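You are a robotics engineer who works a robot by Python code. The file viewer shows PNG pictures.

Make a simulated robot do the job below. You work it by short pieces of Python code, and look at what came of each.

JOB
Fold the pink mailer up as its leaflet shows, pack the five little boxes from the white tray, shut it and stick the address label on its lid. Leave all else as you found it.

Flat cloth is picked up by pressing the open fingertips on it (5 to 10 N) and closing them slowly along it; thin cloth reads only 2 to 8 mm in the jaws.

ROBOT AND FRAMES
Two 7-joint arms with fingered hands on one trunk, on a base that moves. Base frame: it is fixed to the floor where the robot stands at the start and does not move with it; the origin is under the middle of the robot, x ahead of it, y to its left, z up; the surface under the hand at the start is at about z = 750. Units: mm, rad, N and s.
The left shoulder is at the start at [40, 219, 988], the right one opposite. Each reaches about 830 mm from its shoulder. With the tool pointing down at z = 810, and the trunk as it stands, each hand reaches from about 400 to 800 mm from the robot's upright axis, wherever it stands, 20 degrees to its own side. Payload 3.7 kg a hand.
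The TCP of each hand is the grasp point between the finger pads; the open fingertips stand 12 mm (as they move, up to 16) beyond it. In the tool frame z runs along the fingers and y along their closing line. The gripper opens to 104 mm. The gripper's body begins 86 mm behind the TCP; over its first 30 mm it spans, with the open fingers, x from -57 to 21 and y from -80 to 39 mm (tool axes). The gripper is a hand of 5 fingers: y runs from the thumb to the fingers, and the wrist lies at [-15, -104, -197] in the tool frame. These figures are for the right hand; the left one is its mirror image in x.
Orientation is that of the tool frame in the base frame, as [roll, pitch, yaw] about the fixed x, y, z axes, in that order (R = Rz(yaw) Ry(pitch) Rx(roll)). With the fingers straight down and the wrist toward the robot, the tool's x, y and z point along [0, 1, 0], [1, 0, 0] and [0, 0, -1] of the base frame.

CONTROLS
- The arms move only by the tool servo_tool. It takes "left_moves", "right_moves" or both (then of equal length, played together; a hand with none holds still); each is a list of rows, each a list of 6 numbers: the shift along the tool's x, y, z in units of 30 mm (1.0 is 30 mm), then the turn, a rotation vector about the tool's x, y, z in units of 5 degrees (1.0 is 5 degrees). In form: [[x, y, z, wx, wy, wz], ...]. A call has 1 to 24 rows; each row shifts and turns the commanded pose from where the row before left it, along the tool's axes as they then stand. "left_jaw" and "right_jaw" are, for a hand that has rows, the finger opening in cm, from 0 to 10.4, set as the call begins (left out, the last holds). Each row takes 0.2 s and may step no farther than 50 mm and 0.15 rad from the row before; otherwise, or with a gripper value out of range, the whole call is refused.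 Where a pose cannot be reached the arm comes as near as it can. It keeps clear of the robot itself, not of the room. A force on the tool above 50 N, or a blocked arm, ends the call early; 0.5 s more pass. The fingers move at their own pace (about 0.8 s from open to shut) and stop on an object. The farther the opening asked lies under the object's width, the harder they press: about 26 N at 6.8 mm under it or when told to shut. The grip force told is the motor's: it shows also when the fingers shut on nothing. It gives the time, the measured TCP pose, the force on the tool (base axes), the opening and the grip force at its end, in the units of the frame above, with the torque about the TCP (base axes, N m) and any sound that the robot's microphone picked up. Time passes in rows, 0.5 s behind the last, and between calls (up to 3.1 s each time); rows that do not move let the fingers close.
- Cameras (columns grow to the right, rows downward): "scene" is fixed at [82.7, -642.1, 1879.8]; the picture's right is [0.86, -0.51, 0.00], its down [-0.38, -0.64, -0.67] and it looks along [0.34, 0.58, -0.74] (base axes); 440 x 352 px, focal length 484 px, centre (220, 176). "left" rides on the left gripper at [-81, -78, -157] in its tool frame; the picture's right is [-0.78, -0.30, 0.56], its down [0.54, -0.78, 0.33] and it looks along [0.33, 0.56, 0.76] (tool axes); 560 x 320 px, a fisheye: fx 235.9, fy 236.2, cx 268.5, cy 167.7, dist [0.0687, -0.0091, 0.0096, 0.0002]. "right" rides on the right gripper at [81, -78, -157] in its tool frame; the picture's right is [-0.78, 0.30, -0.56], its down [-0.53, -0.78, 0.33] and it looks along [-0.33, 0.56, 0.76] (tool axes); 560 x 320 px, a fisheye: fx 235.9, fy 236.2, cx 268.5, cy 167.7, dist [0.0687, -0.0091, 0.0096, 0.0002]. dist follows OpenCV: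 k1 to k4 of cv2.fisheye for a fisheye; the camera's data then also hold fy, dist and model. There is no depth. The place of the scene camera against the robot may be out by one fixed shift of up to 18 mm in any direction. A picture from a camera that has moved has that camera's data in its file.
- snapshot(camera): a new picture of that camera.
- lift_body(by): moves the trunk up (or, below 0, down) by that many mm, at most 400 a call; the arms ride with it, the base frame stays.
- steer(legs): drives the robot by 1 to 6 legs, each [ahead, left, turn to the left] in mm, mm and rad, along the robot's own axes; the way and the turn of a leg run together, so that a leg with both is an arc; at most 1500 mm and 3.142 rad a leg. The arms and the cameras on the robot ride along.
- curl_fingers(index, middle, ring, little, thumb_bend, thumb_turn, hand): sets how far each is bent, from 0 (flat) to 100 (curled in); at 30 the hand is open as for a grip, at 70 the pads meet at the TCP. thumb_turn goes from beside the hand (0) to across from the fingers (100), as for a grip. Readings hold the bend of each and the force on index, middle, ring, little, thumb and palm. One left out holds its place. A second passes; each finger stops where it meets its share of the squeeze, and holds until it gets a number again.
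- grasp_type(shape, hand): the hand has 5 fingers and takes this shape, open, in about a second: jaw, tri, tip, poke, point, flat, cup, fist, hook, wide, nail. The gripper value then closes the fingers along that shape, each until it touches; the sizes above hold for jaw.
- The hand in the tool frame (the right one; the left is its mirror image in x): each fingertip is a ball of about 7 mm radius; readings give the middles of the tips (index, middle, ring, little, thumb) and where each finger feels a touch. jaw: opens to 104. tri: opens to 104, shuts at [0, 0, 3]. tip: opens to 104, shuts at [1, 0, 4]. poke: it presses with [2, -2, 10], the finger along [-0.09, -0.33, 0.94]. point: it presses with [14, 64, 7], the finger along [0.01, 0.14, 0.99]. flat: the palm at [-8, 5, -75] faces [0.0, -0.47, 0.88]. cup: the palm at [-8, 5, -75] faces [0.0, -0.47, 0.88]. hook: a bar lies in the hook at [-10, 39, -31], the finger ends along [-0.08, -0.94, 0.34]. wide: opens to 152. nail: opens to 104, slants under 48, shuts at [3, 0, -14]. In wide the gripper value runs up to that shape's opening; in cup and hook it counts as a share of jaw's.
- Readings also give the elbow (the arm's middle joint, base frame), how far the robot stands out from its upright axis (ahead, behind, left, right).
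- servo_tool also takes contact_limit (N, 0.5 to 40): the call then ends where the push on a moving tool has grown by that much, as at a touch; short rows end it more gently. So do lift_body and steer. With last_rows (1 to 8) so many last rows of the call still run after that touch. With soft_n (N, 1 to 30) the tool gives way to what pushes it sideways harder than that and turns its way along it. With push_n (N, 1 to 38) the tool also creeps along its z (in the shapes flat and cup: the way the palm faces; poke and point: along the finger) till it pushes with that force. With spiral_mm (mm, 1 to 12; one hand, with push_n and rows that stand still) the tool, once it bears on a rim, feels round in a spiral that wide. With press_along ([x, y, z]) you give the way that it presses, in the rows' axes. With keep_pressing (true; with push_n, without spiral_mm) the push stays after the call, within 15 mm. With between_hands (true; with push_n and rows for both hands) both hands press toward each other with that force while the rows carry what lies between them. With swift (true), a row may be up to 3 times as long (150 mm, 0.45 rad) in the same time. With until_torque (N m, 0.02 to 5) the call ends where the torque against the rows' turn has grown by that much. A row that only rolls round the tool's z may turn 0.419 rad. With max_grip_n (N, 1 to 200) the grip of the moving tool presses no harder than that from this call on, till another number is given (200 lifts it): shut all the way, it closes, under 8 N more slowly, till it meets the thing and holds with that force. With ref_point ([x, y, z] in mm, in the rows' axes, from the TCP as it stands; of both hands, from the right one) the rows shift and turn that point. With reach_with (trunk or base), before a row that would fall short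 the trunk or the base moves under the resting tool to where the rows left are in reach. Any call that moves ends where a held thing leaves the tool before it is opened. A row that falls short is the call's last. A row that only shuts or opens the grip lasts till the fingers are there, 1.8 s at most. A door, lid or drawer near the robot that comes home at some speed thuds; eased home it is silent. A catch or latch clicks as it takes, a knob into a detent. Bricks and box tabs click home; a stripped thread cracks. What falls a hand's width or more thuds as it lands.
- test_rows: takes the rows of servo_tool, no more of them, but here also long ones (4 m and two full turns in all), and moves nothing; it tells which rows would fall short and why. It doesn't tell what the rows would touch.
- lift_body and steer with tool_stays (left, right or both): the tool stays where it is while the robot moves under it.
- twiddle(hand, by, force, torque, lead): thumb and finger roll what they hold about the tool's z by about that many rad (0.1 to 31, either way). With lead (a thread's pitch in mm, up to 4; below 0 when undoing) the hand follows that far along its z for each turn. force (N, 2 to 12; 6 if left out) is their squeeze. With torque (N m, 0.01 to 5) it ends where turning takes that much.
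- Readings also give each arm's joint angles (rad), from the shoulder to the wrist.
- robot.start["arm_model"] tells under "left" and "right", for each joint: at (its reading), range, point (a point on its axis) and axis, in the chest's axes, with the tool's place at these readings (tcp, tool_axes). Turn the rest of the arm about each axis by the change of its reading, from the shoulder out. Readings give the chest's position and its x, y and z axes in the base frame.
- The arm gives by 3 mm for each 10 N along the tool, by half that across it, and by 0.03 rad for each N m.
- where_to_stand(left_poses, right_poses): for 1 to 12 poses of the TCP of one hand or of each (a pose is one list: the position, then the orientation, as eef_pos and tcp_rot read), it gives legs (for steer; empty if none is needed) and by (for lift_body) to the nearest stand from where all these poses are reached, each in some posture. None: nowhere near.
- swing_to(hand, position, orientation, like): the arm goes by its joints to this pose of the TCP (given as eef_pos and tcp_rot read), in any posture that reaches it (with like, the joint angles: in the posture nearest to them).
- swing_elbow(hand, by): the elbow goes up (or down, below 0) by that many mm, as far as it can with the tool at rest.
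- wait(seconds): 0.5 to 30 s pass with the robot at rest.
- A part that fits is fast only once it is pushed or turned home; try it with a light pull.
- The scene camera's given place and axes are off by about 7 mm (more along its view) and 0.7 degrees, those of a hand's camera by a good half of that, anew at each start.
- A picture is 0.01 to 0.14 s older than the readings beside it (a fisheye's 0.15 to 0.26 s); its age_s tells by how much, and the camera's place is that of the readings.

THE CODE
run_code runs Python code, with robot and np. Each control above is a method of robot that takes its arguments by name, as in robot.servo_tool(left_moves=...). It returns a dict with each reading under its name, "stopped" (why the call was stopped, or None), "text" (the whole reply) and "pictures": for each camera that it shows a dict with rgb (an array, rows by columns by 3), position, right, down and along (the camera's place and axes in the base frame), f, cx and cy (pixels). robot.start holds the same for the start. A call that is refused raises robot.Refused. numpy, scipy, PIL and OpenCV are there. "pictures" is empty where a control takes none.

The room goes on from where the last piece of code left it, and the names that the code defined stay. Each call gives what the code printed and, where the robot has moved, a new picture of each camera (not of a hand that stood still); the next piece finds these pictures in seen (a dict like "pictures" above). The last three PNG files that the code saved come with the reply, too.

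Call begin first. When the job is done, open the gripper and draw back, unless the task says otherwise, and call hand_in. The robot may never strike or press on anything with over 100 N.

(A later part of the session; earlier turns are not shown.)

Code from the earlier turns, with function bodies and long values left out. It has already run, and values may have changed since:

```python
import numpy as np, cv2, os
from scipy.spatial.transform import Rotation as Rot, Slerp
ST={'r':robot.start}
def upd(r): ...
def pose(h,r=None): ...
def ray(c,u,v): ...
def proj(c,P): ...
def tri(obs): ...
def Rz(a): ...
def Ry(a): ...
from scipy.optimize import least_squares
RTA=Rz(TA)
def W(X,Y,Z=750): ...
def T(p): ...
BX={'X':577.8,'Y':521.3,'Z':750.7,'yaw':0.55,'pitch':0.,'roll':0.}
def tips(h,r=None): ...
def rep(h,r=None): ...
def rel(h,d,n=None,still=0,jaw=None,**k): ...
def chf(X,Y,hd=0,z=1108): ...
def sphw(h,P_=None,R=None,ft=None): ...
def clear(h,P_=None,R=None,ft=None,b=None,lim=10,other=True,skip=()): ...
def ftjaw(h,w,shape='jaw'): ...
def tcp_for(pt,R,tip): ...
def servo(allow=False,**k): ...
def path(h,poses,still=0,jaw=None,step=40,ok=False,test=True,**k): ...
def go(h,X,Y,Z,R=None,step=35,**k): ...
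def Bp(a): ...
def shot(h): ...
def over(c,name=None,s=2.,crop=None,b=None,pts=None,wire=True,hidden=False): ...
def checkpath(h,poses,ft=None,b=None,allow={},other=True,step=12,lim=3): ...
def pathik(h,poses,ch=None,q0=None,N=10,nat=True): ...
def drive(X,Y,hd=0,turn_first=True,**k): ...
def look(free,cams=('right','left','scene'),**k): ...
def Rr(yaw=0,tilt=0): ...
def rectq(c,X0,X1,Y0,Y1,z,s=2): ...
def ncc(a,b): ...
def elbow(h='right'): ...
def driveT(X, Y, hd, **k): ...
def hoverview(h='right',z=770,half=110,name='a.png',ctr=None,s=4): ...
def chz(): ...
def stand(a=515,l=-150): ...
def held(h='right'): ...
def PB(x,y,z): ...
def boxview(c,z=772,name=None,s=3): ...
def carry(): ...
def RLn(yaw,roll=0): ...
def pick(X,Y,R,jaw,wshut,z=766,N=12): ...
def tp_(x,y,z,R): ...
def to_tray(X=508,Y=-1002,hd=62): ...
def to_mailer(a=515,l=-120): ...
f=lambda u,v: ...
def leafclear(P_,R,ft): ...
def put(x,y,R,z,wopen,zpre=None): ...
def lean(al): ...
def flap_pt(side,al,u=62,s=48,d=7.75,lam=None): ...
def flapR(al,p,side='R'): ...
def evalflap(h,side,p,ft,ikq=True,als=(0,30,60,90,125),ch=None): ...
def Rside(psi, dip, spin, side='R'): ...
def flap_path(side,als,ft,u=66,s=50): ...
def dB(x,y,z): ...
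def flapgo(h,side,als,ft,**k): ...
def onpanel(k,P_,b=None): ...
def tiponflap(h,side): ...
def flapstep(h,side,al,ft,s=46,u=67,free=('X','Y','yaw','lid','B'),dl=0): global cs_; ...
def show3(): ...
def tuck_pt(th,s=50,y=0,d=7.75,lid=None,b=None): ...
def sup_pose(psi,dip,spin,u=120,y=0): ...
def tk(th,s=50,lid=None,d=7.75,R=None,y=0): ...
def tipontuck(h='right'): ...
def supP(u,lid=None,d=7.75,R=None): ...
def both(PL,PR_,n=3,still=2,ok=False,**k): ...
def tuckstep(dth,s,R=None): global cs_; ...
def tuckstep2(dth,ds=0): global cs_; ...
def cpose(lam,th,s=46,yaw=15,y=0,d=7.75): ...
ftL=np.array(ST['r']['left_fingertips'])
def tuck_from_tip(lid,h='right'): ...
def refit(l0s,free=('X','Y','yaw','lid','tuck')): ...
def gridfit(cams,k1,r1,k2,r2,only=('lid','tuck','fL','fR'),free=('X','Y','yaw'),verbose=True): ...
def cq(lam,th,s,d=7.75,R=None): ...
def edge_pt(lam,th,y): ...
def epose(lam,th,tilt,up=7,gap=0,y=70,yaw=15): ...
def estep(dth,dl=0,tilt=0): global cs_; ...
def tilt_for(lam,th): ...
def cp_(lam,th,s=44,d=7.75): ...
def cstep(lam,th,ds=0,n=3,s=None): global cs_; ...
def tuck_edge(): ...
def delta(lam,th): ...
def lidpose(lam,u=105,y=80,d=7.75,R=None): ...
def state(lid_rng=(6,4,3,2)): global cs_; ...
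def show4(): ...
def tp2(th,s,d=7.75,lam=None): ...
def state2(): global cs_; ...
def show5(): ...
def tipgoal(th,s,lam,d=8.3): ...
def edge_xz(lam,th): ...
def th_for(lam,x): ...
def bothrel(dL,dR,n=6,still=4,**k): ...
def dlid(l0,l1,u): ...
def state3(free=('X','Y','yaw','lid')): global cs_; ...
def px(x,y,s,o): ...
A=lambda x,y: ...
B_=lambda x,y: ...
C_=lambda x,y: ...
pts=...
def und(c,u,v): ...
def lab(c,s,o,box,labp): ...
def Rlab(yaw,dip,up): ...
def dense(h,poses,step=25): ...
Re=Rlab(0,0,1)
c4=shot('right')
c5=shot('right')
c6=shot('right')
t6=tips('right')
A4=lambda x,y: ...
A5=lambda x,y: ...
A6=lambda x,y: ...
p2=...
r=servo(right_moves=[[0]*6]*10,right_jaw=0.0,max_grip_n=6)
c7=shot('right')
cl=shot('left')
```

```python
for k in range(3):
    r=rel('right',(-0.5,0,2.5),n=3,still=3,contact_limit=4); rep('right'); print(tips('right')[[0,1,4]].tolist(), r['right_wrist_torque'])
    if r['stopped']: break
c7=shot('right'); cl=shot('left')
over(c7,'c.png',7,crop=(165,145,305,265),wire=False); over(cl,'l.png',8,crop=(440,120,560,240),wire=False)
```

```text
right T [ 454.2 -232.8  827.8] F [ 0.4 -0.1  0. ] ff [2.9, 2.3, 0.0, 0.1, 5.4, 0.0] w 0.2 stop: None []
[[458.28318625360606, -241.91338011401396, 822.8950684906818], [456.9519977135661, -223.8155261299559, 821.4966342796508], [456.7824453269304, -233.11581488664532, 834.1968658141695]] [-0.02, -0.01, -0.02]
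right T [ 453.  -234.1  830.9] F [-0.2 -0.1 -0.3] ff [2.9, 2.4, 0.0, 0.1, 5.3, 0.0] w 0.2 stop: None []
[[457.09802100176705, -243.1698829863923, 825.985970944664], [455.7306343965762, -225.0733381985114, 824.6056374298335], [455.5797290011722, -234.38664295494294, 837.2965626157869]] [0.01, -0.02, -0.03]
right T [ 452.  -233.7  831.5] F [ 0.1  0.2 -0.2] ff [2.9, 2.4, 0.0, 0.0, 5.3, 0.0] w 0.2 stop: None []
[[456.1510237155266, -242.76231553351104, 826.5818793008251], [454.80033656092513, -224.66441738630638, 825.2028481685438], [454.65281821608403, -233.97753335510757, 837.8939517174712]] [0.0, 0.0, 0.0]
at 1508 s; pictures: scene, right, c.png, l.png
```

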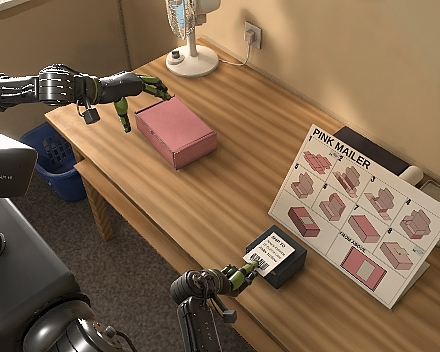

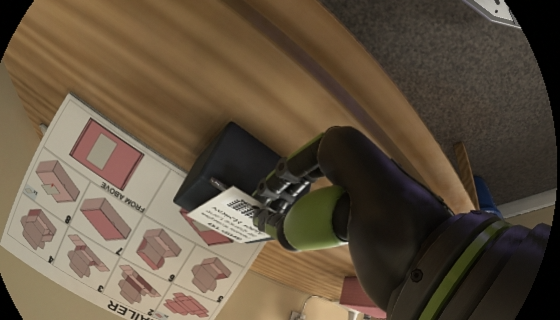

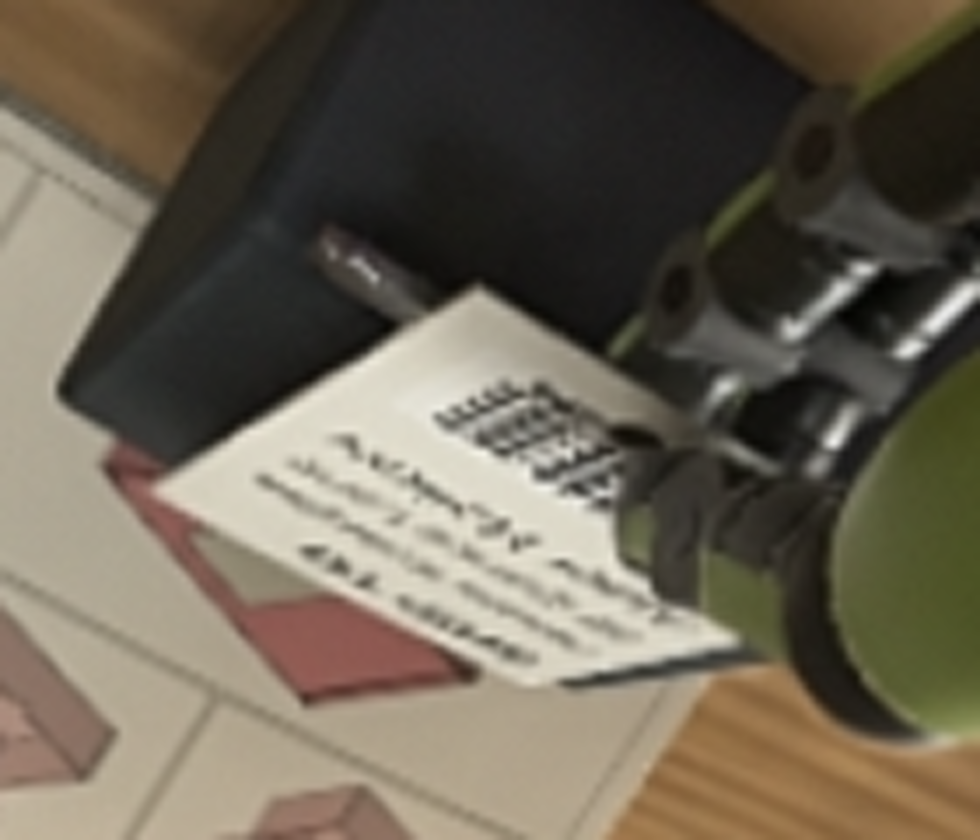

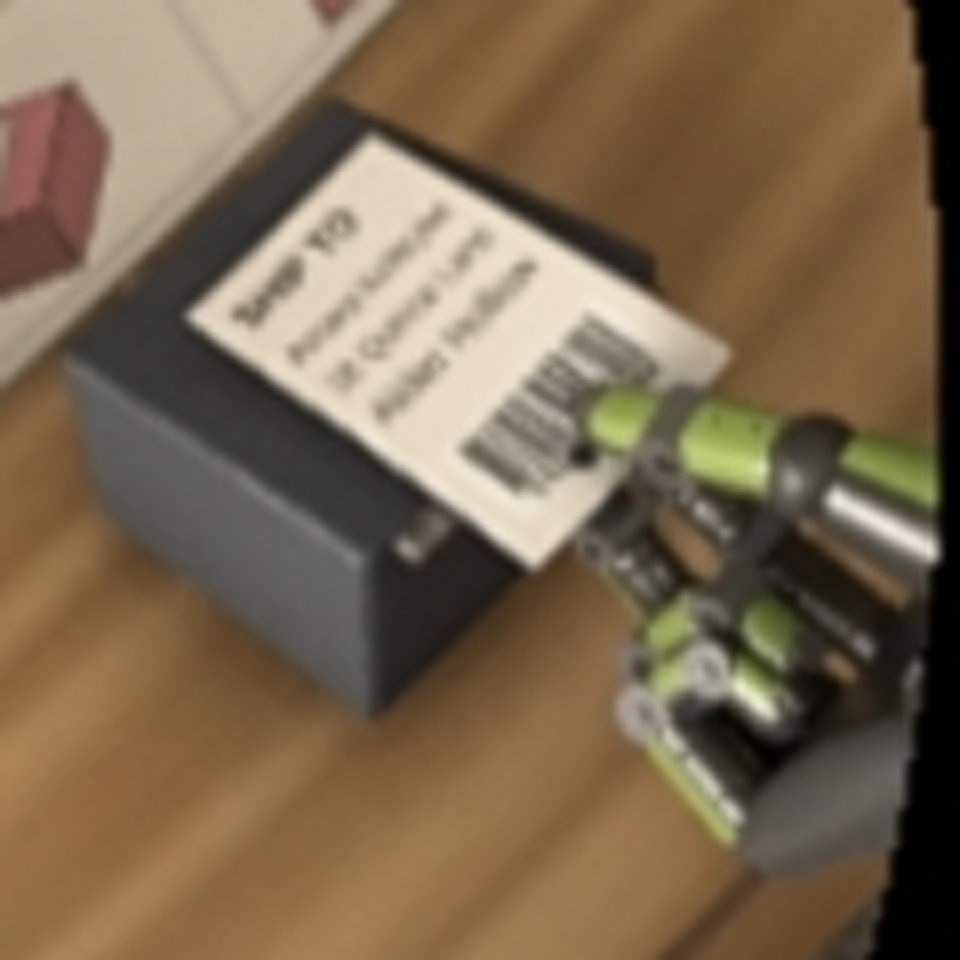

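```python
go('right',445,-215,885,Re,step=8,still=6); rep('right'); print(ST['r']['right_joint angles'])
c8=shot('right'); cl=shot('left'); cs=shot('scene')
over(c8,'c.png',7,crop=(165,145,305,265),wire=False); over(cl,'l.png',8,crop=(440,100,560,220),wire=False); over(cs,'s.png',10,crop=(215,190,305,280),wire=False)
```

```text
right T [ 444.5 -214.4  884.9] F [-0.1  0.   0.1] ff [2.9, 2.5, 0.0, 0.1, 5.4, 0.1] w 0.2 stop: None []
[0.442, 0.501, -1.009, 2.051, -0.182, -1.401, -2.026]
at 1511 s; pictures: scene, right, c.png, l.png, s.png
```

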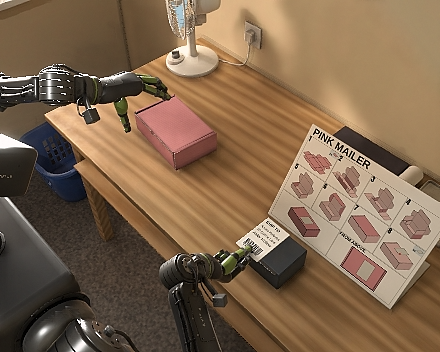

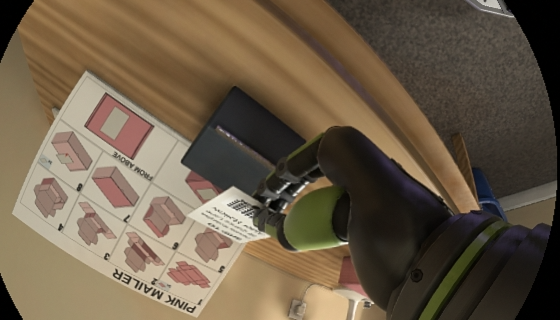

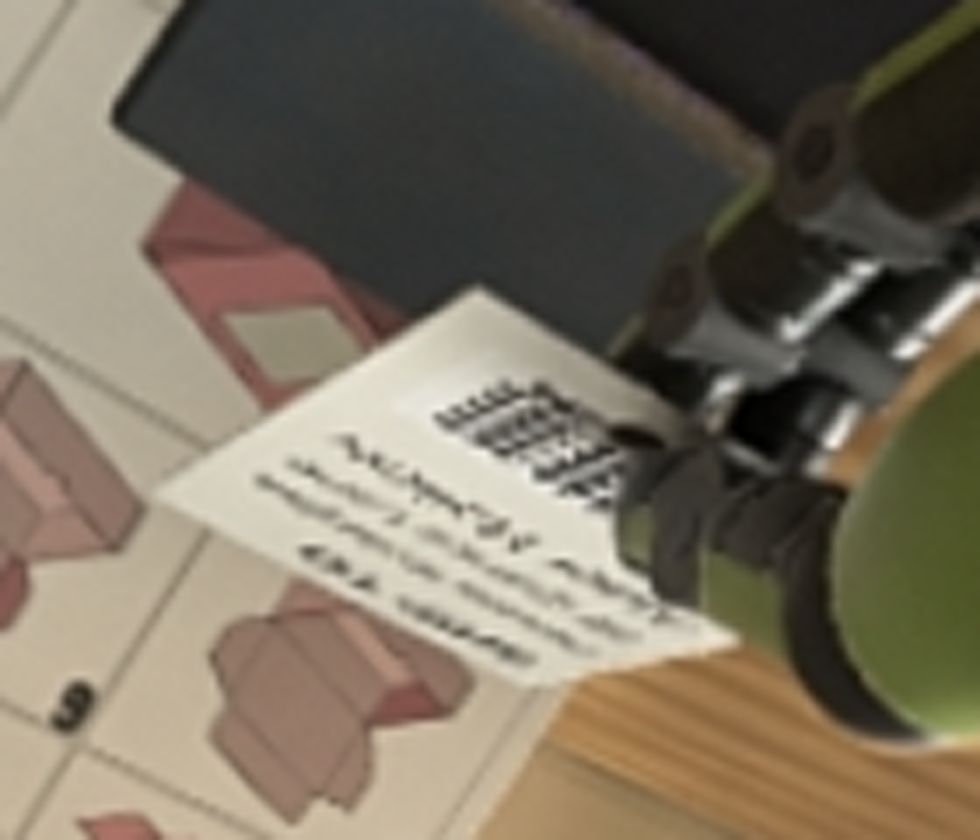

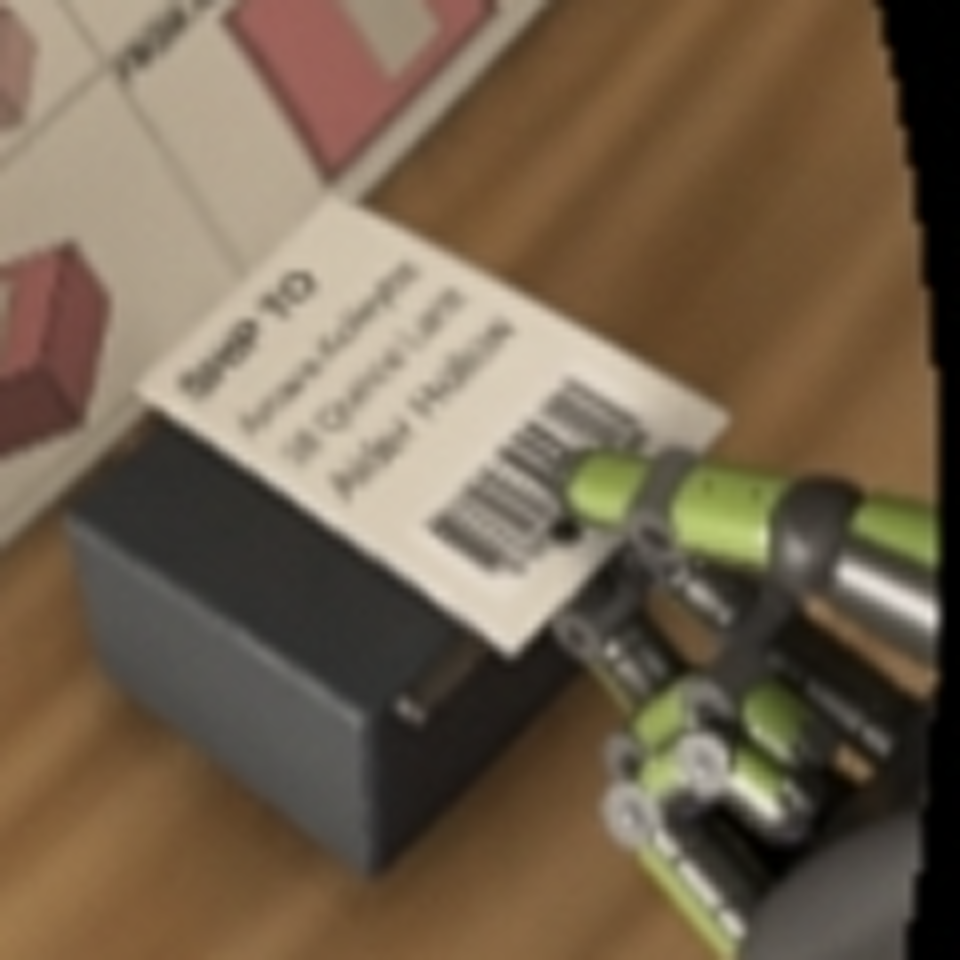

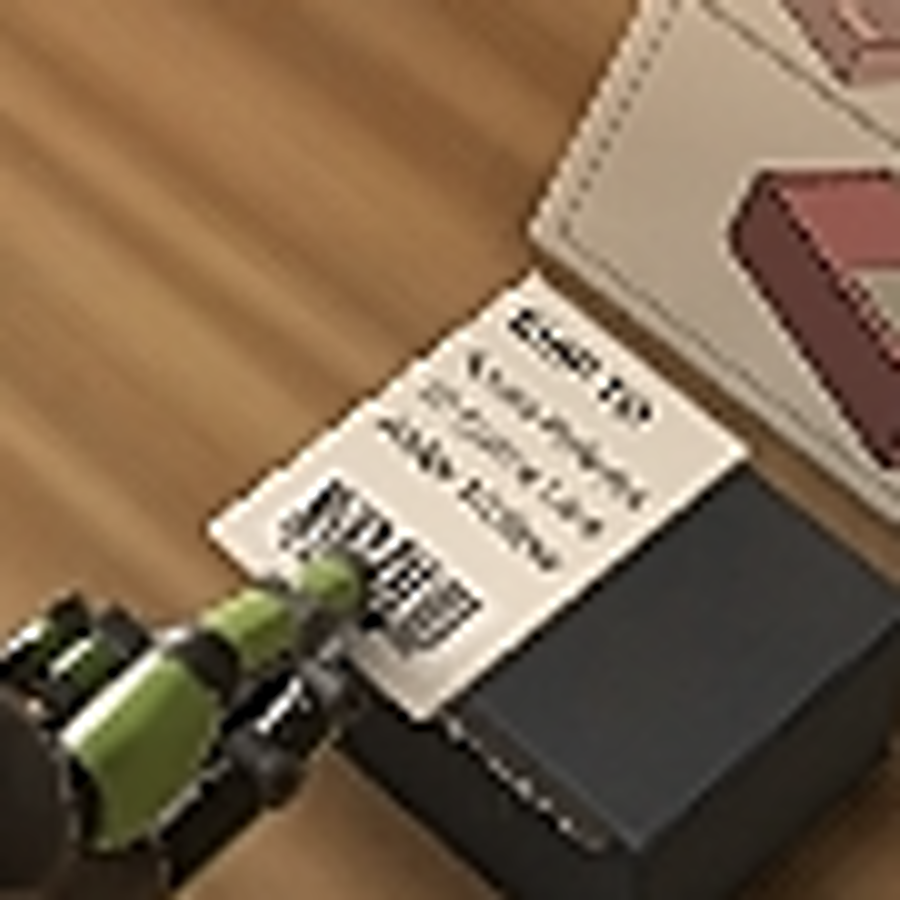

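```python
A8=lambda x,y:(c8,)+px(x,y,7,(165,145)); L8=lambda x,y:(cl,)+px(x,y,8,(440,100)); S8=lambda x,y:(cs,)+px(x,y,10,(215,190))
LQ=np.array([[57.5,38.4,0],[57.5,-38.4,0],[-57.5,-38.4,0],[-57.5,38.4,0]])  # far-left, far-right, near-right, near-left
obs=[(0,A8(527,690)),(1,A8(152,492)),(2,A8(478,284)),(0,L8(133,392)),(1,L8(335,193)),(2,L8(732,413)),(3,L8(510,660)),(0,S8(535,272)),(1,S8(750,453)),(2,S8(425,722)),(3,S8(205,530))]
def fitlabel(obs,x0):
    def res(x):
        R=Rot.from_euler('xyz',x[3:],degrees=True).as_matrix()
        return np.concatenate([(proj(c,W(*(R@LQ[i]+x[:3])))-[u,v])*(1 if c['name']=='right' else 0.7) for i,(c,u,v) in obs])
    s=least_squares(res,x0); print(np.round(s.x,1),np.round(s.fun,1)); return s.x[:3],Rot.from_euler('xyz',s.x[3:],degrees=True).as_matrix()
lp,lR=fitlabel(obs,[495,-214,887,0,0,0])
p,R=pose('right'); RT=RTA.T@R
LABp=RT.T@(lp-T(p)); LABR=RT.T@lR
print(LABp,np.round(LABR,3)); print(np.round(LQ@LABR.T+LABp,1))
```

```text
[ 494.5 -216.6  889.7   -2.4   -2.9   -1.4] [ 0.9 -0.6 -0.3 -0.2  0.7 -0.2 -0.3 -0.9 -0.4 -0.8  0.4 -0.6  0.6 -1.1 -0.1 -0.4  0.3 -0.8 -0.  -0.3  0.1 -0.3]
[ 1.9 -4.6 50. ] [[ 0. -1. -0.]
 [-0.  0. -1.]
 [ 1.  0. -0.]]
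[[-35.5  -5.9 108.2]
 [ 41.3  -8.6 106.7]
 [ 39.2  -3.3  -8.1]
 [-37.5  -0.6  -6.7]]
at 1511 s; pictures: none, as the robot has not moved
```

```python
ZL=825.0
def labpose(th,dz=0,dx=0,dy=0,dyaw=0):
    # label with its far edge at B(57.5,-19.5), tilted by th (near end up) -> right TCP pose
    Rl=Rz(BX['yaw']+dyaw)@Ry(th); far=PB(57.5+dx,-19.5+dy,ZL+dz); c=far-Rl@np.array([57.5,0,0])
    RT=Rl@LABR.T; return (c-RT@LABp, RTA@RT)
for th in (10,12,14,16,18,20):
    P_,R_=labpose(th)
    print(th,np.round(P_),[clear('right',P_,R_,ft=ftjaw('right',w,'tri'),lim=30,other=False) for w in (0,10)])
def Lpose(R,u=9,y=-19.5,th=16,d=0): return (tcp_for(PB(57.5-u,y,ZL+u*np.tan(np.radians(th))+7.3+d),R,ftL[0]),R)
qR=ST['r']['right_joint angles']
for a,l in [(560,0),(560,-60),(560,60),(600,0),(600,-60)]:
    X,Y,hd=stand(a,l); ch=chf(X,Y,hd,1170)
    mr=pathik('right',[labpose(0,70),labpose(16,20),labpose(16),(labpose(16)[0]+dB(-40,0,5),labpose(16)[1])],ch=ch,q0=qR)
    print((a,l),np.round([X,Y,hd]),'R',mr)
    for nm,RL in (('s90,60,20',Rside(90,60,20,'L')),('s70,65,20',Rside(70,65,20,'L')),('s60,70,0',Rside(60,70,0,'L'))):
        print('    ',nm,pathik('left',[Lpose(RL,d=60),Lpose(RL)],ch=ch,q0=[1.0,0.8,-1.2,1.6,1.5,-0.8,-0.5]))
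```

```text
10 [603. 320. 841.] [[('F', 'index2', -9), ('lid', 'index2', -9), ('tuck', 'middle2', -7)], [('F', 'index2', -8), ('lid', 'index3', -8), ('tuck', 'middle2', -8)]]
12 [603. 320. 845.] [[('F', 'index2', -9), ('lid', 'middle2', -8), ('tuck', 'middle2', -7)], [('F', 'index2', -8), ('lid', 'index2', -8), ('tuck', 'middle2', -8)]]
14 [604. 320. 849.] [[('F', 'middle2', -5), ('lid', 'middle2', -4), ('tuck', 'middle2', -4)], [('F', 'index2', -8), ('lid', 'middle2', -8), ('tuck', 'middle2', -8)]]
16 [605. 320. 852.] [[('F', 'middle2', -1), ('lid', 'middle2', 0), ('tuck', 'middle2', 0)], [('F', 'middle2', -4), ('lid', 'middle2', -4), ('tuck', 'middle2', -3)]]
18 [606. 320. 856.] [[('F', 'middle2', 4), ('lid', 'middle2', 5), ('tuck', 'middle2', 5)], [('F', 'middle2', 0), ('lid', 'middle2', 1), ('tuck', 'middle2', 1)]]
20 [607. 320. 860.] [[('F', 'middle2', 9), ('lid', 'middle2', 10), ('tuck', 'middle2', 10)], [('F', 'middle2', 5), ('lid', 'middle2', 6), ('tuck', 'middle2', 6)]]
(560, 0) [ 97. 399.  -7.] R (0.28, [0.56, 0.2, -1.06, 1.91, -0.16, -1.55, -2.07], [0.53, 0.17, -0.99, 1.93, 0.05, -1.72, -2.12])
     s90,60,20 (0.58, [1.08, 0.27, -1.01, 0.85, 2.02, -0.94, -1.09], [1.02, 0.18, -0.97, 0.65, 2.05, -0.97, -1.29])
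     s70,65,20 (0.77, [1.05, 0.42, -1.14, 1.28, 1.44, -0.59, -0.27], [0.96, 0.37, -1.13, 1.16, 1.53, -0.52, -0.47])
     s60,70,0 (0.74, [1.1, 0.38, -1.15, 1.23, 1.49, -0.69, -0.49], [1.0, 0.34, -1.14, 1.12, 1.54, -0.62, -0.66])
(560, -60) [105. 459.  -7.] R (0.33, [0.53, 0.38, -1.0, 2.03, -0.08, -1.5, -2.08], [0.52, 0.36, -0.95, 2.05, 0.16, -1.68, -2.12])
     s90,60,20 (0.43, [1.1, 0.13, -1.01, 0.78, 1.94, -0.89, -1.05], [1.05, 0.03, -0.95, 0.54, 1.99, -0.92, -1.29])
     s70,65,20 (0.63, [1.08, 0.28, -1.19, 1.21, 1.31, -0.56, -0.13], [0.99, 0.23, -1.19, 1.08, 1.41, -0.48, -0.33])
     s60,70,0 (0.59, [1.13, 0.24, -1.19, 1.15, 1.4, -0.66, -0.39], [1.03, 0.19, -1.19, 1.02, 1.46, -0.58, -0.56])
(560, 60) [ 90. 340.  -7.] R (0.28, [0.59, 0.03, -1.1, 1.76, -0.23, -1.57, -2.04], [0.55, -0.01, -1.03, 1.77, -0.03, -1.73, -2.1])
     s90,60,20 (0.63, [1.07, 0.38, -0.99, 0.87, 2.08, -1.02, -1.15], [1.02, 0.29, -0.97, 0.67, 2.11, -1.05, -1.34])
     s70,65,20 (0.88, [1.02, 0.54, -1.1, 1.31, 1.6, -0.62, -0.43], [0.92, 0.48, -1.07, 1.19, 1.67, -0.57, -0.63])
     s60,70,0 (0.86, [1.07, 0.51, -1.11, 1.27, 1.62, -0.73, -0.63], [0.98, 0.46, -1.1, 1.16, 1.66, -0.67, -0.79])
(600, 0) [ 58. 404.  -7.] R (0.36, [0.62, 0.18, -1.02, 1.78, -0.11, -1.46, -2.09], [0.61, 0.15, -0.96, 1.8, 0.11, -1.65, -2.15])
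     s90,60,20 (-0.22, [1.24, 0.02, -0.94, 0.25, 2.08, -1.13, -1.38], [1.13, 0.03, -0.9, 0.28, 2.06, -1.07, -1.47])
     s70,65,20 (0.63, [1.09, 0.3, -1.09, 1.03, 1.59, -0.64, -0.5], [1.0, 0.23, -1.04, 0.87, 1.67, -0.6, -0.74])
     s60,70,0 (0.6, [1.14, 0.26, -1.1, 0.96, 1.62, -0.74, -0.72], [1.05, 0.2, -1.06, 0.81, 1.68, -0.7, -0.91])
(600, -60) [ 65. 464.  -7.] R (0.4, [0.59, 0.36, -0.97, 1.9, -0.02, -1.42, -2.11], [0.59, 0.34, -0.93, 1.91, 0.21, -1.61, -2.16])
     s90,60,20 (-0.1, [1.27, -0.12, -0.9, 0.13, 2.05, -1.06, -1.4], [1.19, -0.17, -0.82, 0.03, 2.02, -1.05, -1.56])
     s70,65,20 (0.49, [1.12, 0.16, -1.12, 0.93, 1.5, -0.6, -0.42], [1.03, 0.09, -1.06, 0.77, 1.61, -0.55, -0.68])
     s60,70,0 (0.44, [1.17, 0.12, -1.12, 0.85, 1.55, -0.7, -0.66], [1.08, 0.04, -1.08, 0.69, 1.63, -0.65, -0.88])
at 1511 s; pictures: none, as the robot has not moved
```

```python
go('right',475,-180,925,Re,step=15,still=1)
upd(robot.grasp_type(shape='poke',hand='left'))
X,Y,hd=stand(580,-40); print(X,Y,hd)
drive(-60,150,0); drive(-55,400,0); rep('right')
drive(-40,450,hd); rep('right')
drive(X,Y,hd); rep('right'); rep('left')
upd(robot.wait(seconds=0.6))
cs_=look(['X','Y','yaw','lid'],rngs=(6,4,3,2)); 
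over(cs_[0],'r.png',2); over(cs_[1],'l.png',2); over(cs_[2],'s.png',8,crop=(110,70,230,180))
```

```text
82.34856672423695 441.3360816334017 -6.844210679277813
base [-57.1 151.    0.2] None
base [-55.2 397.9  -0.4] None
right T [478.5 314.7 925.6] F [-0.6 -0.1 -0.6] ff [2.9, 2.4, 0.0, 0.0, 5.4, 0.0] w 0.2 stop: None []
base [-38.7 453.3  -6.4] None
right T [481.8 308.6 925.7] F [ 0.7  0.2 -0.2] ff [2.9, 2.3, 0.1, 0.0, 5.3, 0.0] w 0.2 stop: None []
base [ 78.5 437.9  -6.9] None
right T [603.2 292.5 926.7] F [ 0.6 -0.7  0.5] ff [3.0, 2.5, 0.0, 0.1, 5.4, 0.0] w 0.2 stop: None []
left T [ 575.4  577.2 1149.1] F [-0.3  0.4  0. ] ff [0.0, 0.0, 0.1, 0.0, 0.0, 0.0] w 0.0 stop: None []
fit X=654.3 Y=330.8 yaw=-6.2 lid=89.3 n [269, 314, 326] med 0.39
at 1524 s; pictures: scene, right, left, r.png, l.png, s.png
```

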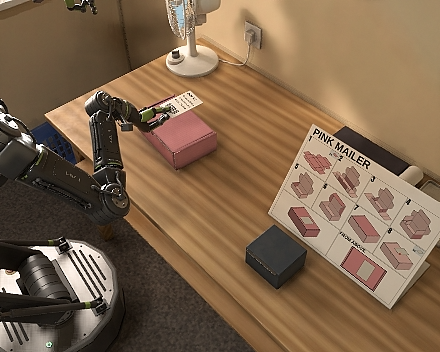

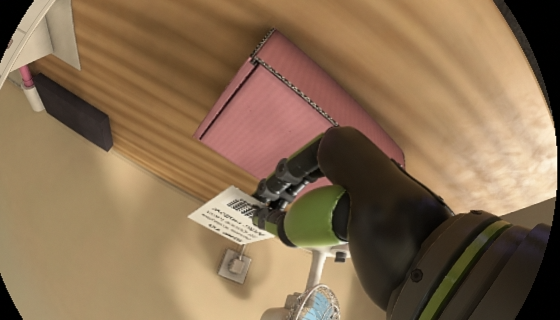

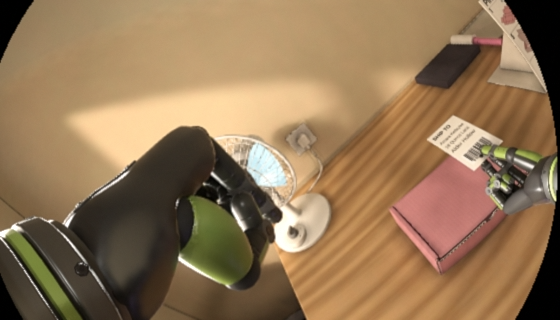

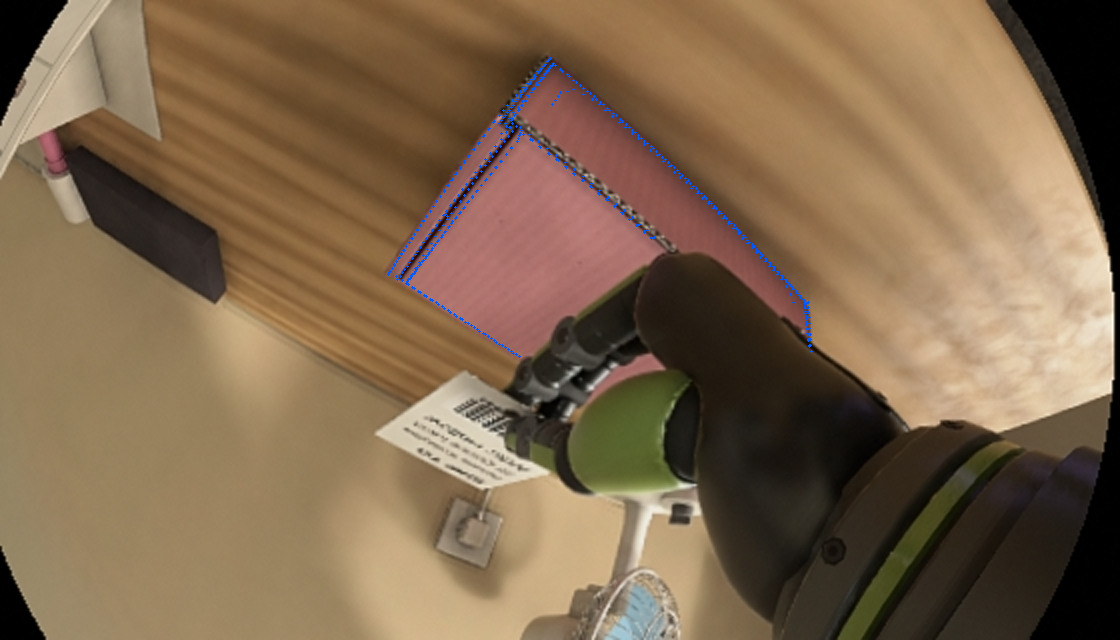

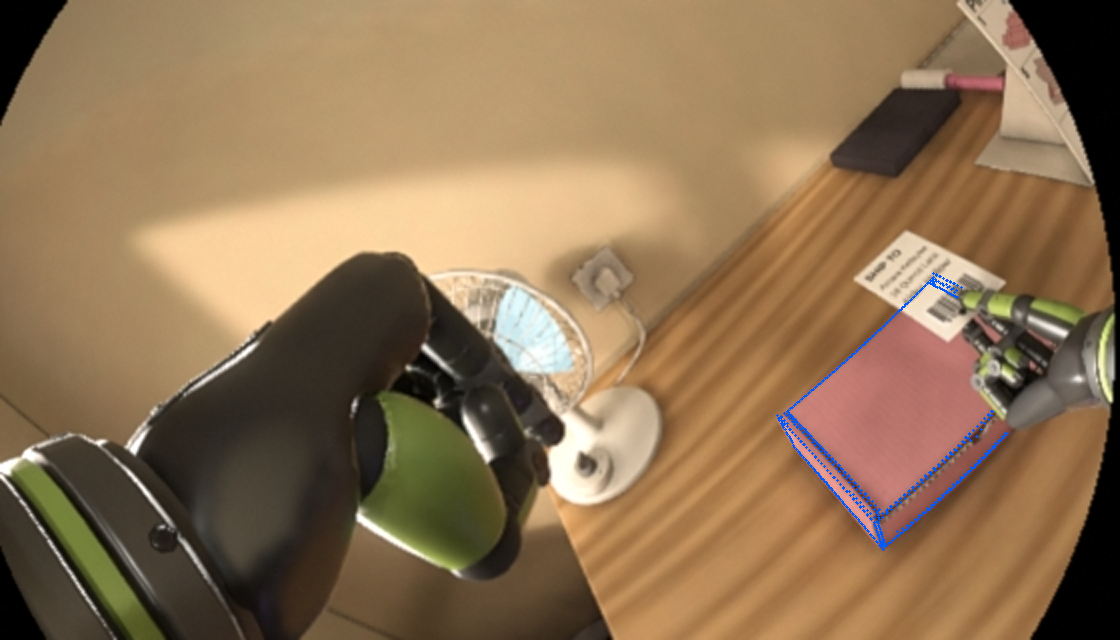

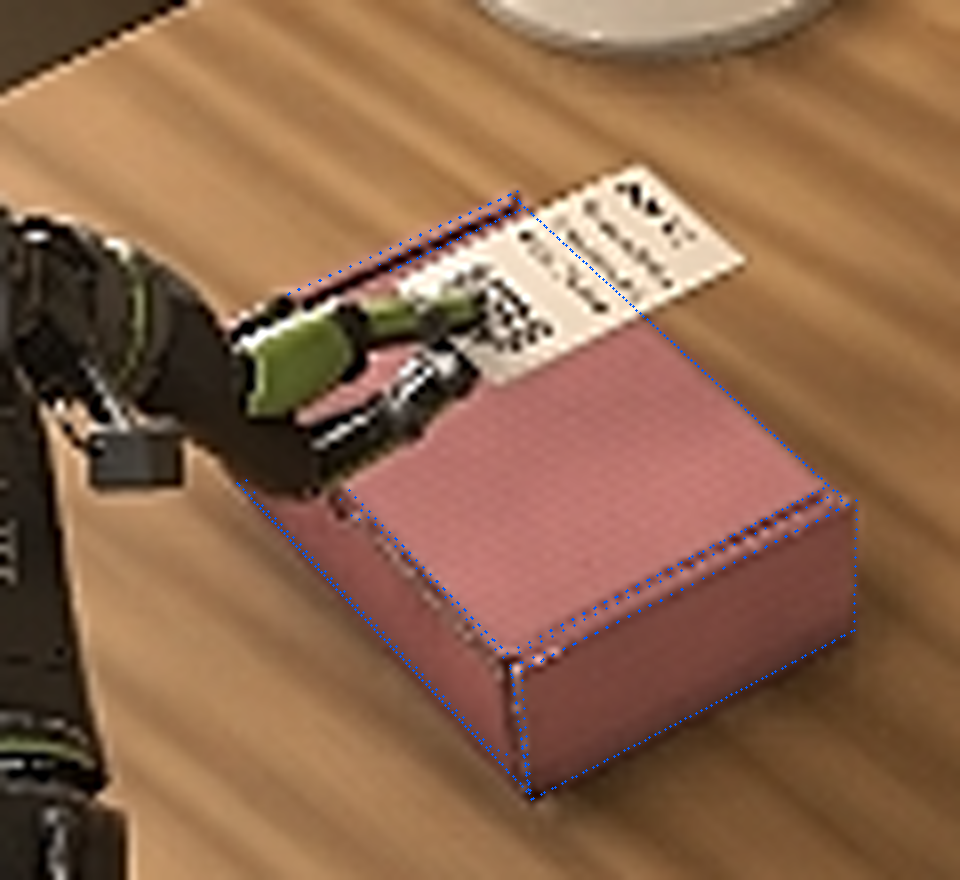

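```python
ps=[labpose(21,15)]
print(checkpath('right',ps,lim=8), pathik('right',dense('right',ps),q0=ST['r']['right_joint angles']))
path('right',ps,step=12,still=1); rep('right')
RLb=Rside(70,65,20,'L')
ps=[(Lpose(RLb,th=21,d=150)[0]+dB(0,70,0),RLb),Lpose(RLb,th=21,d=55)]
print(checkpath('left',ps,lim=20), pathik('left',dense('left',ps),q0=ST['r']['left_joint angles']))
path('left',ps,step=25,still=6); rep('left'); print(ST['r']['left_joint angles'],elbow('left'),ST['r']['left_fingertips'][0])
def labnow():
    p,R=pose('right'); RT=RTA.T@R; return (LQ@LABR.T+LABp)@RT.T+T(p)
def target(): return np.array([PB(x,y-19.5,ZL) for x,y,_ in LQ])
cs_=[shot(c) for c in ('right','left','scene')]
pp=list(labnow())+list(target())
over(cs_[0],'r.png',4,crop=(120,100,380,300),pts=pp); over(cs_[1],'l.png',4,crop=(230,110,490,320),pts=pp); over(cs_[2],'s.png',8,crop=(110,70,230,180),pts=pp)
```

```text
(26.83549856209791, 'F', 'middle1', 0, 5, 5) (0.36, [0.6, 0.34, -0.96, 1.95, 0.01, -1.54, -2.13], [0.67, 0.24, -0.89, 1.77, 0.29, -1.65, -2.22])
right T [608.7 317.7 876. ] F [ 0.5 -0.7 -0.2] ff [3.2, 2.6, 0.0, 0.1, 5.7, 0.1] w 0.2 stop: None []
Traceback (most recent call last):
  File "code238", line 6, in <module>
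    print(checkpath('left',ps,lim=20), pathik('left',dense('left',ps),q0=ST['r']['left_joint angles']))
          ~~~~~~~~~^^^^^^^^^^^^^^^^^^
  File "code64", line 11, in checkpath
    if worst[0]<lim: raise Abort('clearance %s'%(worst,))
                     ^^^^^^^^^^^^^^^^^^^^^^^^^^^^^^^^^^^^
Abort: clearance (17.9131751241424, 'hand:wrist', 'cam', 1, 10, 10)
at 1526 s; pictures: scene, right
```

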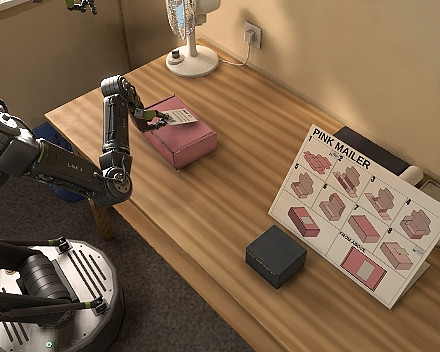

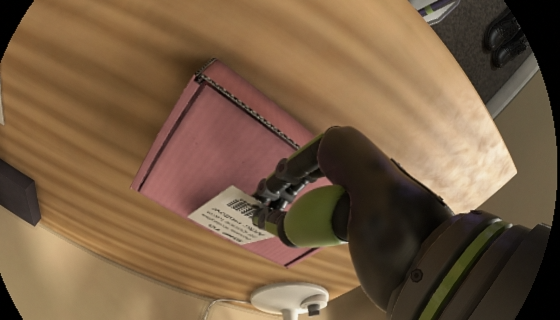

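```python
oth=sphw('right',*labpose(21))
for psi,dip,sp in [(80,65,20),(85,65,10),(90,65,0),(90,70,0),(90,60,0),(85,70,0),(80,70,0),(80,65,0),(80,75,-10),(90,70,20),(90,75,10)]:
    RL=Rside(psi,dip,sp,'L'); P_,_=Lpose(RL,th=21)
    N_,C,r=sphw('left',P_,RL); N2,C2,r2=oth; D=np.linalg.norm(C[:,None]-C2,axis=2)-r[:,None]-r2; i,j=np.unravel_index(D.argmin(),D.shape)
    print((psi,dip,sp),round(D[i,j]),N_[i],N2[j],pathik('left',[Lpose(RL,th=21,d=60),Lpose(RL,th=21)],q0=[1.0,0.4,-1.1,1.2,1.5,-0.7,-0.5]))
```

```text
(80, 65, 20) 39 cam palm (0.51, [1.06, 0.19, -1.02, 0.91, 1.68, -0.75, -0.76], [0.99, 0.11, -0.96, 0.72, 1.76, -0.73, -1.0])
(85, 65, 10) 66 thumb2 thumb3 (-0.01, [1.14, 0.06, -0.95, 0.57, 1.88, -1.0, -1.24], [1.17, -0.11, -0.87, 0.13, 1.96, -1.04, -1.58])
(90, 65, 0) 68 index2 thumb3 (-0.13, [1.35, -0.2, -0.88, 0.03, 1.99, -1.31, -1.78], [1.21, -0.14, -0.9, 0.03, 1.99, -1.24, -1.8])
(90, 70, 0) 68 index2 thumb3 (-0.12, [1.36, -0.21, -0.93, 0.03, 1.94, -1.29, -1.71], [1.23, -0.16, -0.95, 0.03, 1.95, -1.22, -1.74])
(90, 60, 0) 68 index2 thumb3 (-0.14, [1.29, -0.14, -0.86, 0.03, 2.04, -1.32, -1.79], [1.18, -0.13, -0.86, 0.03, 2.05, -1.27, -1.85])
(85, 70, 0) 69 thumb3 thumb3 (-0.06, [1.3, -0.12, -0.95, 0.13, 1.91, -1.19, -1.55], [1.27, -0.22, -0.89, 0.03, 1.94, -1.17, -1.77])
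(80, 70, 0) 66 thumb3 thumb3 (-0.01, [1.19, 0.03, -0.99, 0.53, 1.84, -1.04, -1.28], [1.2, -0.13, -0.92, 0.13, 1.9, -1.06, -1.6])
(80, 65, 0) 67 thumb3 thumb3 (-0.02, [1.15, 0.05, -0.94, 0.53, 1.9, -1.04, -1.36], [1.17, -0.11, -0.87, 0.13, 1.96, -1.07, -1.68])
(80, 75, -10) 67 index1 thumb3 (-0.09, [1.33, -0.15, -1.0, 0.13, 1.86, -1.21, -1.57], [1.25, -0.19, -1.0, 0.03, 1.9, -1.17, -1.7])
(90, 70, 20) 59 cam palm (0.26, [1.17, 0.07, -1.02, 0.63, 1.8, -0.96, -1.02], [1.15, -0.06, -0.96, 0.29, 1.86, -0.97, -1.31])
(90, 75, 10) 67 thumb2 thumb3 (-0.1, [1.28, -0.08, -1.02, 0.29, 1.83, -1.13, -1.31], [1.19, -0.09, -0.99, 0.26, 1.82, -1.06, -1.41])
at 1526 s; pictures: none, as the robot has not moved
```

```python
RLb=Rside(80,65,20,'L')
ps=[(Lpose(RLb,th=21,d=150)[0]+dB(-20,110,0),RLb),(Lpose(RLb,th=21,d=60)[0]+dB(5,30,0),RLb)]
print(checkpath('left',ps,lim=20), pathik('left',dense('left',ps),q0=ST['r']['left_joint angles']))
path('left',ps,step=25,still=6); rep('left'); print(ST['r']['left_joint angles'],elbow('left'),ST['r']['left_fingertips'][0])
def labnow():
    p,R=pose('right'); RT=RTA.T@R; return (LQ@LABR.T+LABp)@RT.T+T(p)
def target(): return np.array([PB(x,y-19.5,ZL) for x,y,_ in LQ])
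def show6(pp=None):
    global cs_
    cs_=[shot(c) for c in ('right','left','scene')]
    pp=list(labnow())+list(target()) if pp is None else pp
    over(cs_[0],'r.png',4,crop=(120,100,380,300),pts=pp); over(cs_[1],'l.png',4,crop=(230,110,490,320),pts=pp); over(cs_[2],'s.png',8,crop=(110,70,230,180),pts=pp)
show6()
```

```text
(62.40397462247179, 'lid', 'index3', 1, 11, 11) (0.23, [1.3, 1.08, -0.91, 2.29, 0.91, -1.27, 0.91], [1.08, 0.25, -1.05, 0.91, 1.78, -0.76, -0.82])
left T [709.4 336.6 900.1] F [ 0.2 -0.1 -0. ] ff [0.0, 0.1, 0.1, 0.0, 0.0, 0.0] w 0.0 stop: None []
[1.065, 0.246, -1.014, 0.922, 1.74, -0.773, -0.799] [ 430.  679. 1048.] [-3.1, -0.4, 2.9]
at 1531 s; pictures: scene, left, r.png, l.png, s.png
```

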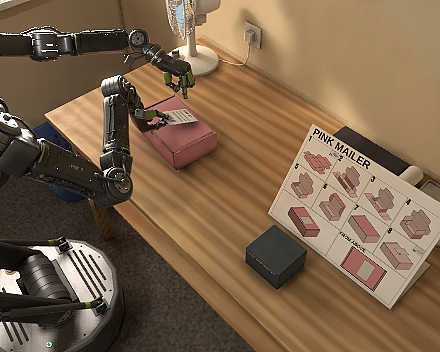

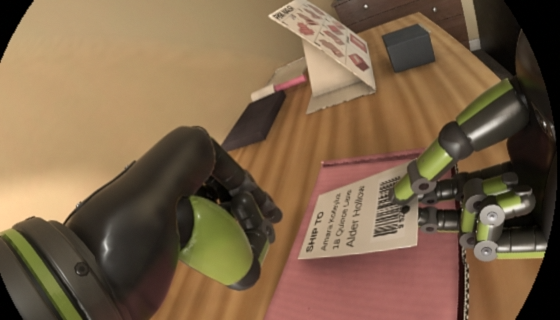

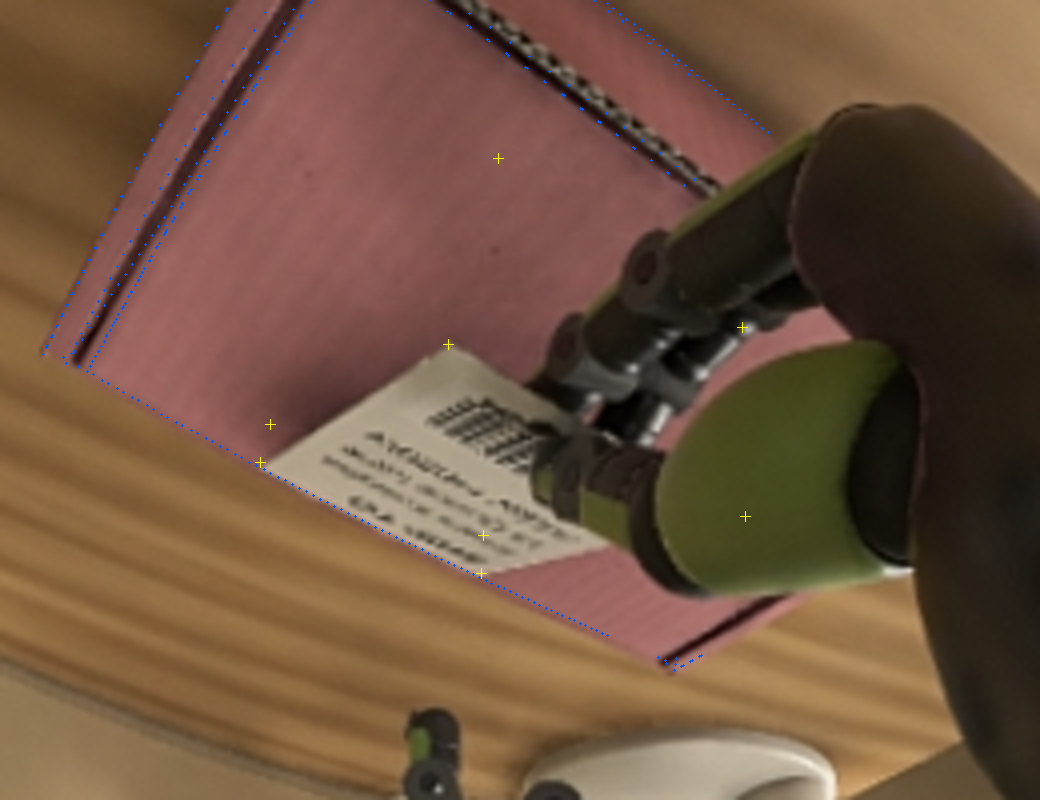

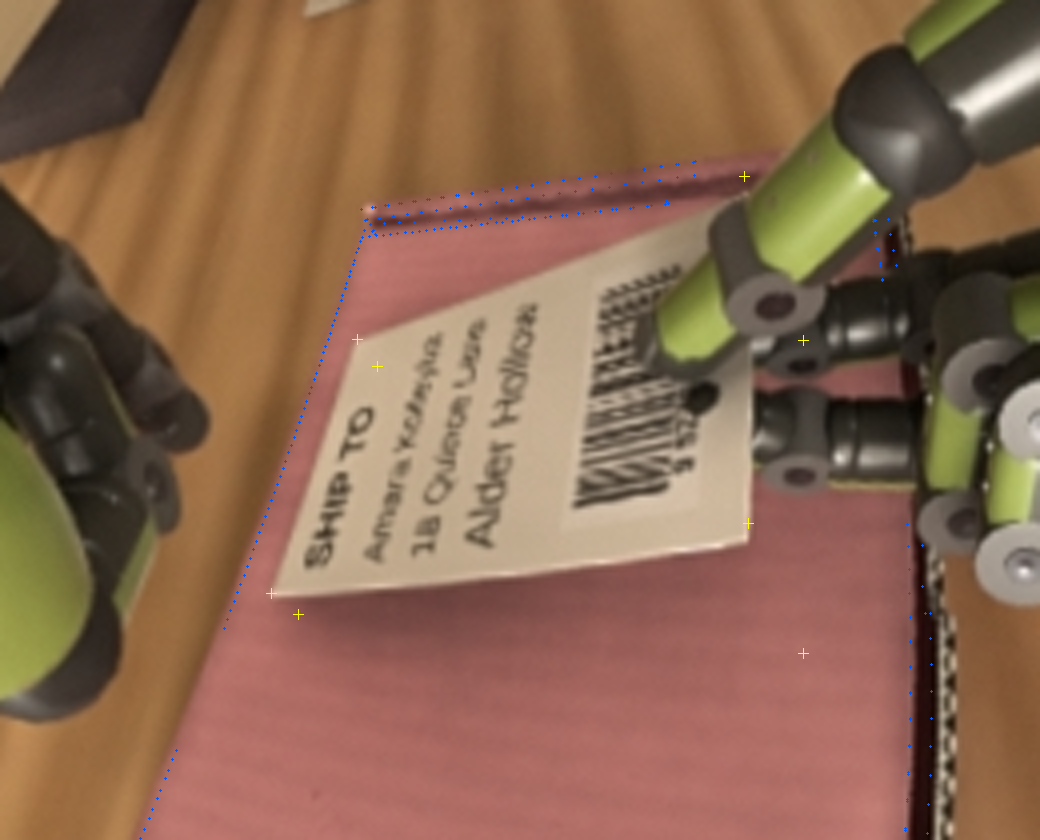

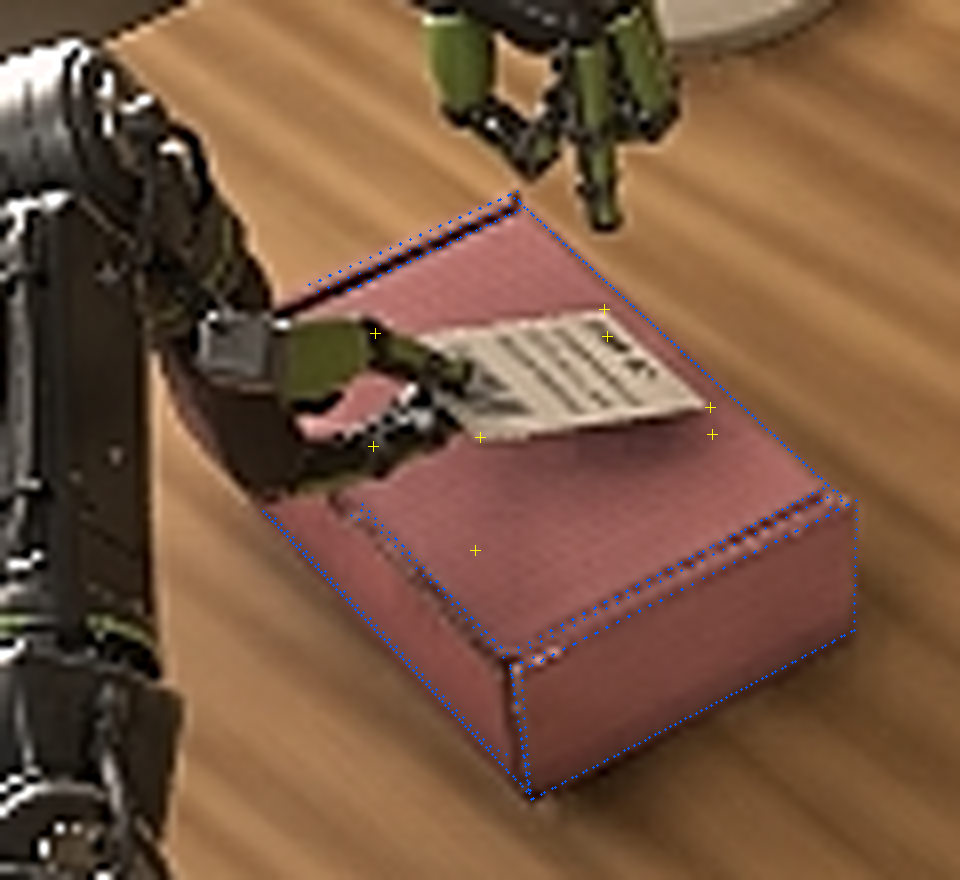

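```python
ref=shot('right')
def labshift():
    c=shot('right'); a=cv2.cvtColor(ref['rgb'],cv2.COLOR_RGB2GRAY)[205:240,200:245].astype(np.float32); b=cv2.cvtColor(c['rgb'],cv2.COLOR_RGB2GRAY)[205:240,200:245].astype(np.float32)
    a=ref['rgb'][...,1].astype(np.float32); b=c['rgb'][...,1].astype(np.float32)
    m=np.zeros(a.shape,np.uint8); cv2.fillPoly(m,[np.array([[200,214],[215,206],[250,232],[238,239]])],1)
    try: cc,w=cv2.findTransformECC(a[195:250,190:262].copy(),b[195:250,190:262].copy(),np.eye(2,3,dtype=np.float32),cv2.MOTION_TRANSLATION,(3,50,1e-4),m[195:250,190:262].copy(),1); return np.round(w[:,2],2),round(cc,2)
    except Exception as e: return None
for dz in (6,3,1,-0.5):
    path('right',[labpose(21,dz)],step=3,still=5,contact_limit=3); rep('right'); print(dz,labshift(),np.round(labnow()[:2],1).tolist())
show6()
```

```text
right T [609.8 316.7 867.6] F [-0.2  0.   0.1] ff [3.0, 2.4, 0.0, 0.1, 5.4, 0.0] w 0.2 stop: None []
6 (array([0.3, 0.5], dtype=float32), 0.82) [[714.6, 342.9, 831.2], [706.3, 266.6, 831.0]]
right T [606.5 316.2 864.6] F [ 0.  -0.1  0.1] ff [3.0, 2.5, 0.0, 0.0, 5.4, 0.1] w 0.2 stop: None []
3 (array([0.3, 0.6], dtype=float32), 0.73) [[711.4, 341.7, 827.9], [702.9, 265.4, 828.6]]
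right T [609.  317.5 862.4] F [-0.1 -0.1 -0.1] ff [3.0, 2.3, 0.0, 0.0, 5.3, 0.0] w 0.2 stop: None []
1 None [[713.8, 343.6, 826.0], [705.4, 267.3, 825.8]]
right T [608.2 317.8 861.2] F [ 0.  -0.1 -0.1] ff [3.0, 2.4, 0.1, 0.0, 5.2, 0.0] w 0.2 stop: None []
-0.5 None [[713.1, 343.9, 824.8], [704.6, 267.5, 824.6]]
at 1538 s; pictures: scene, right, r.png, l.png, s.png
```

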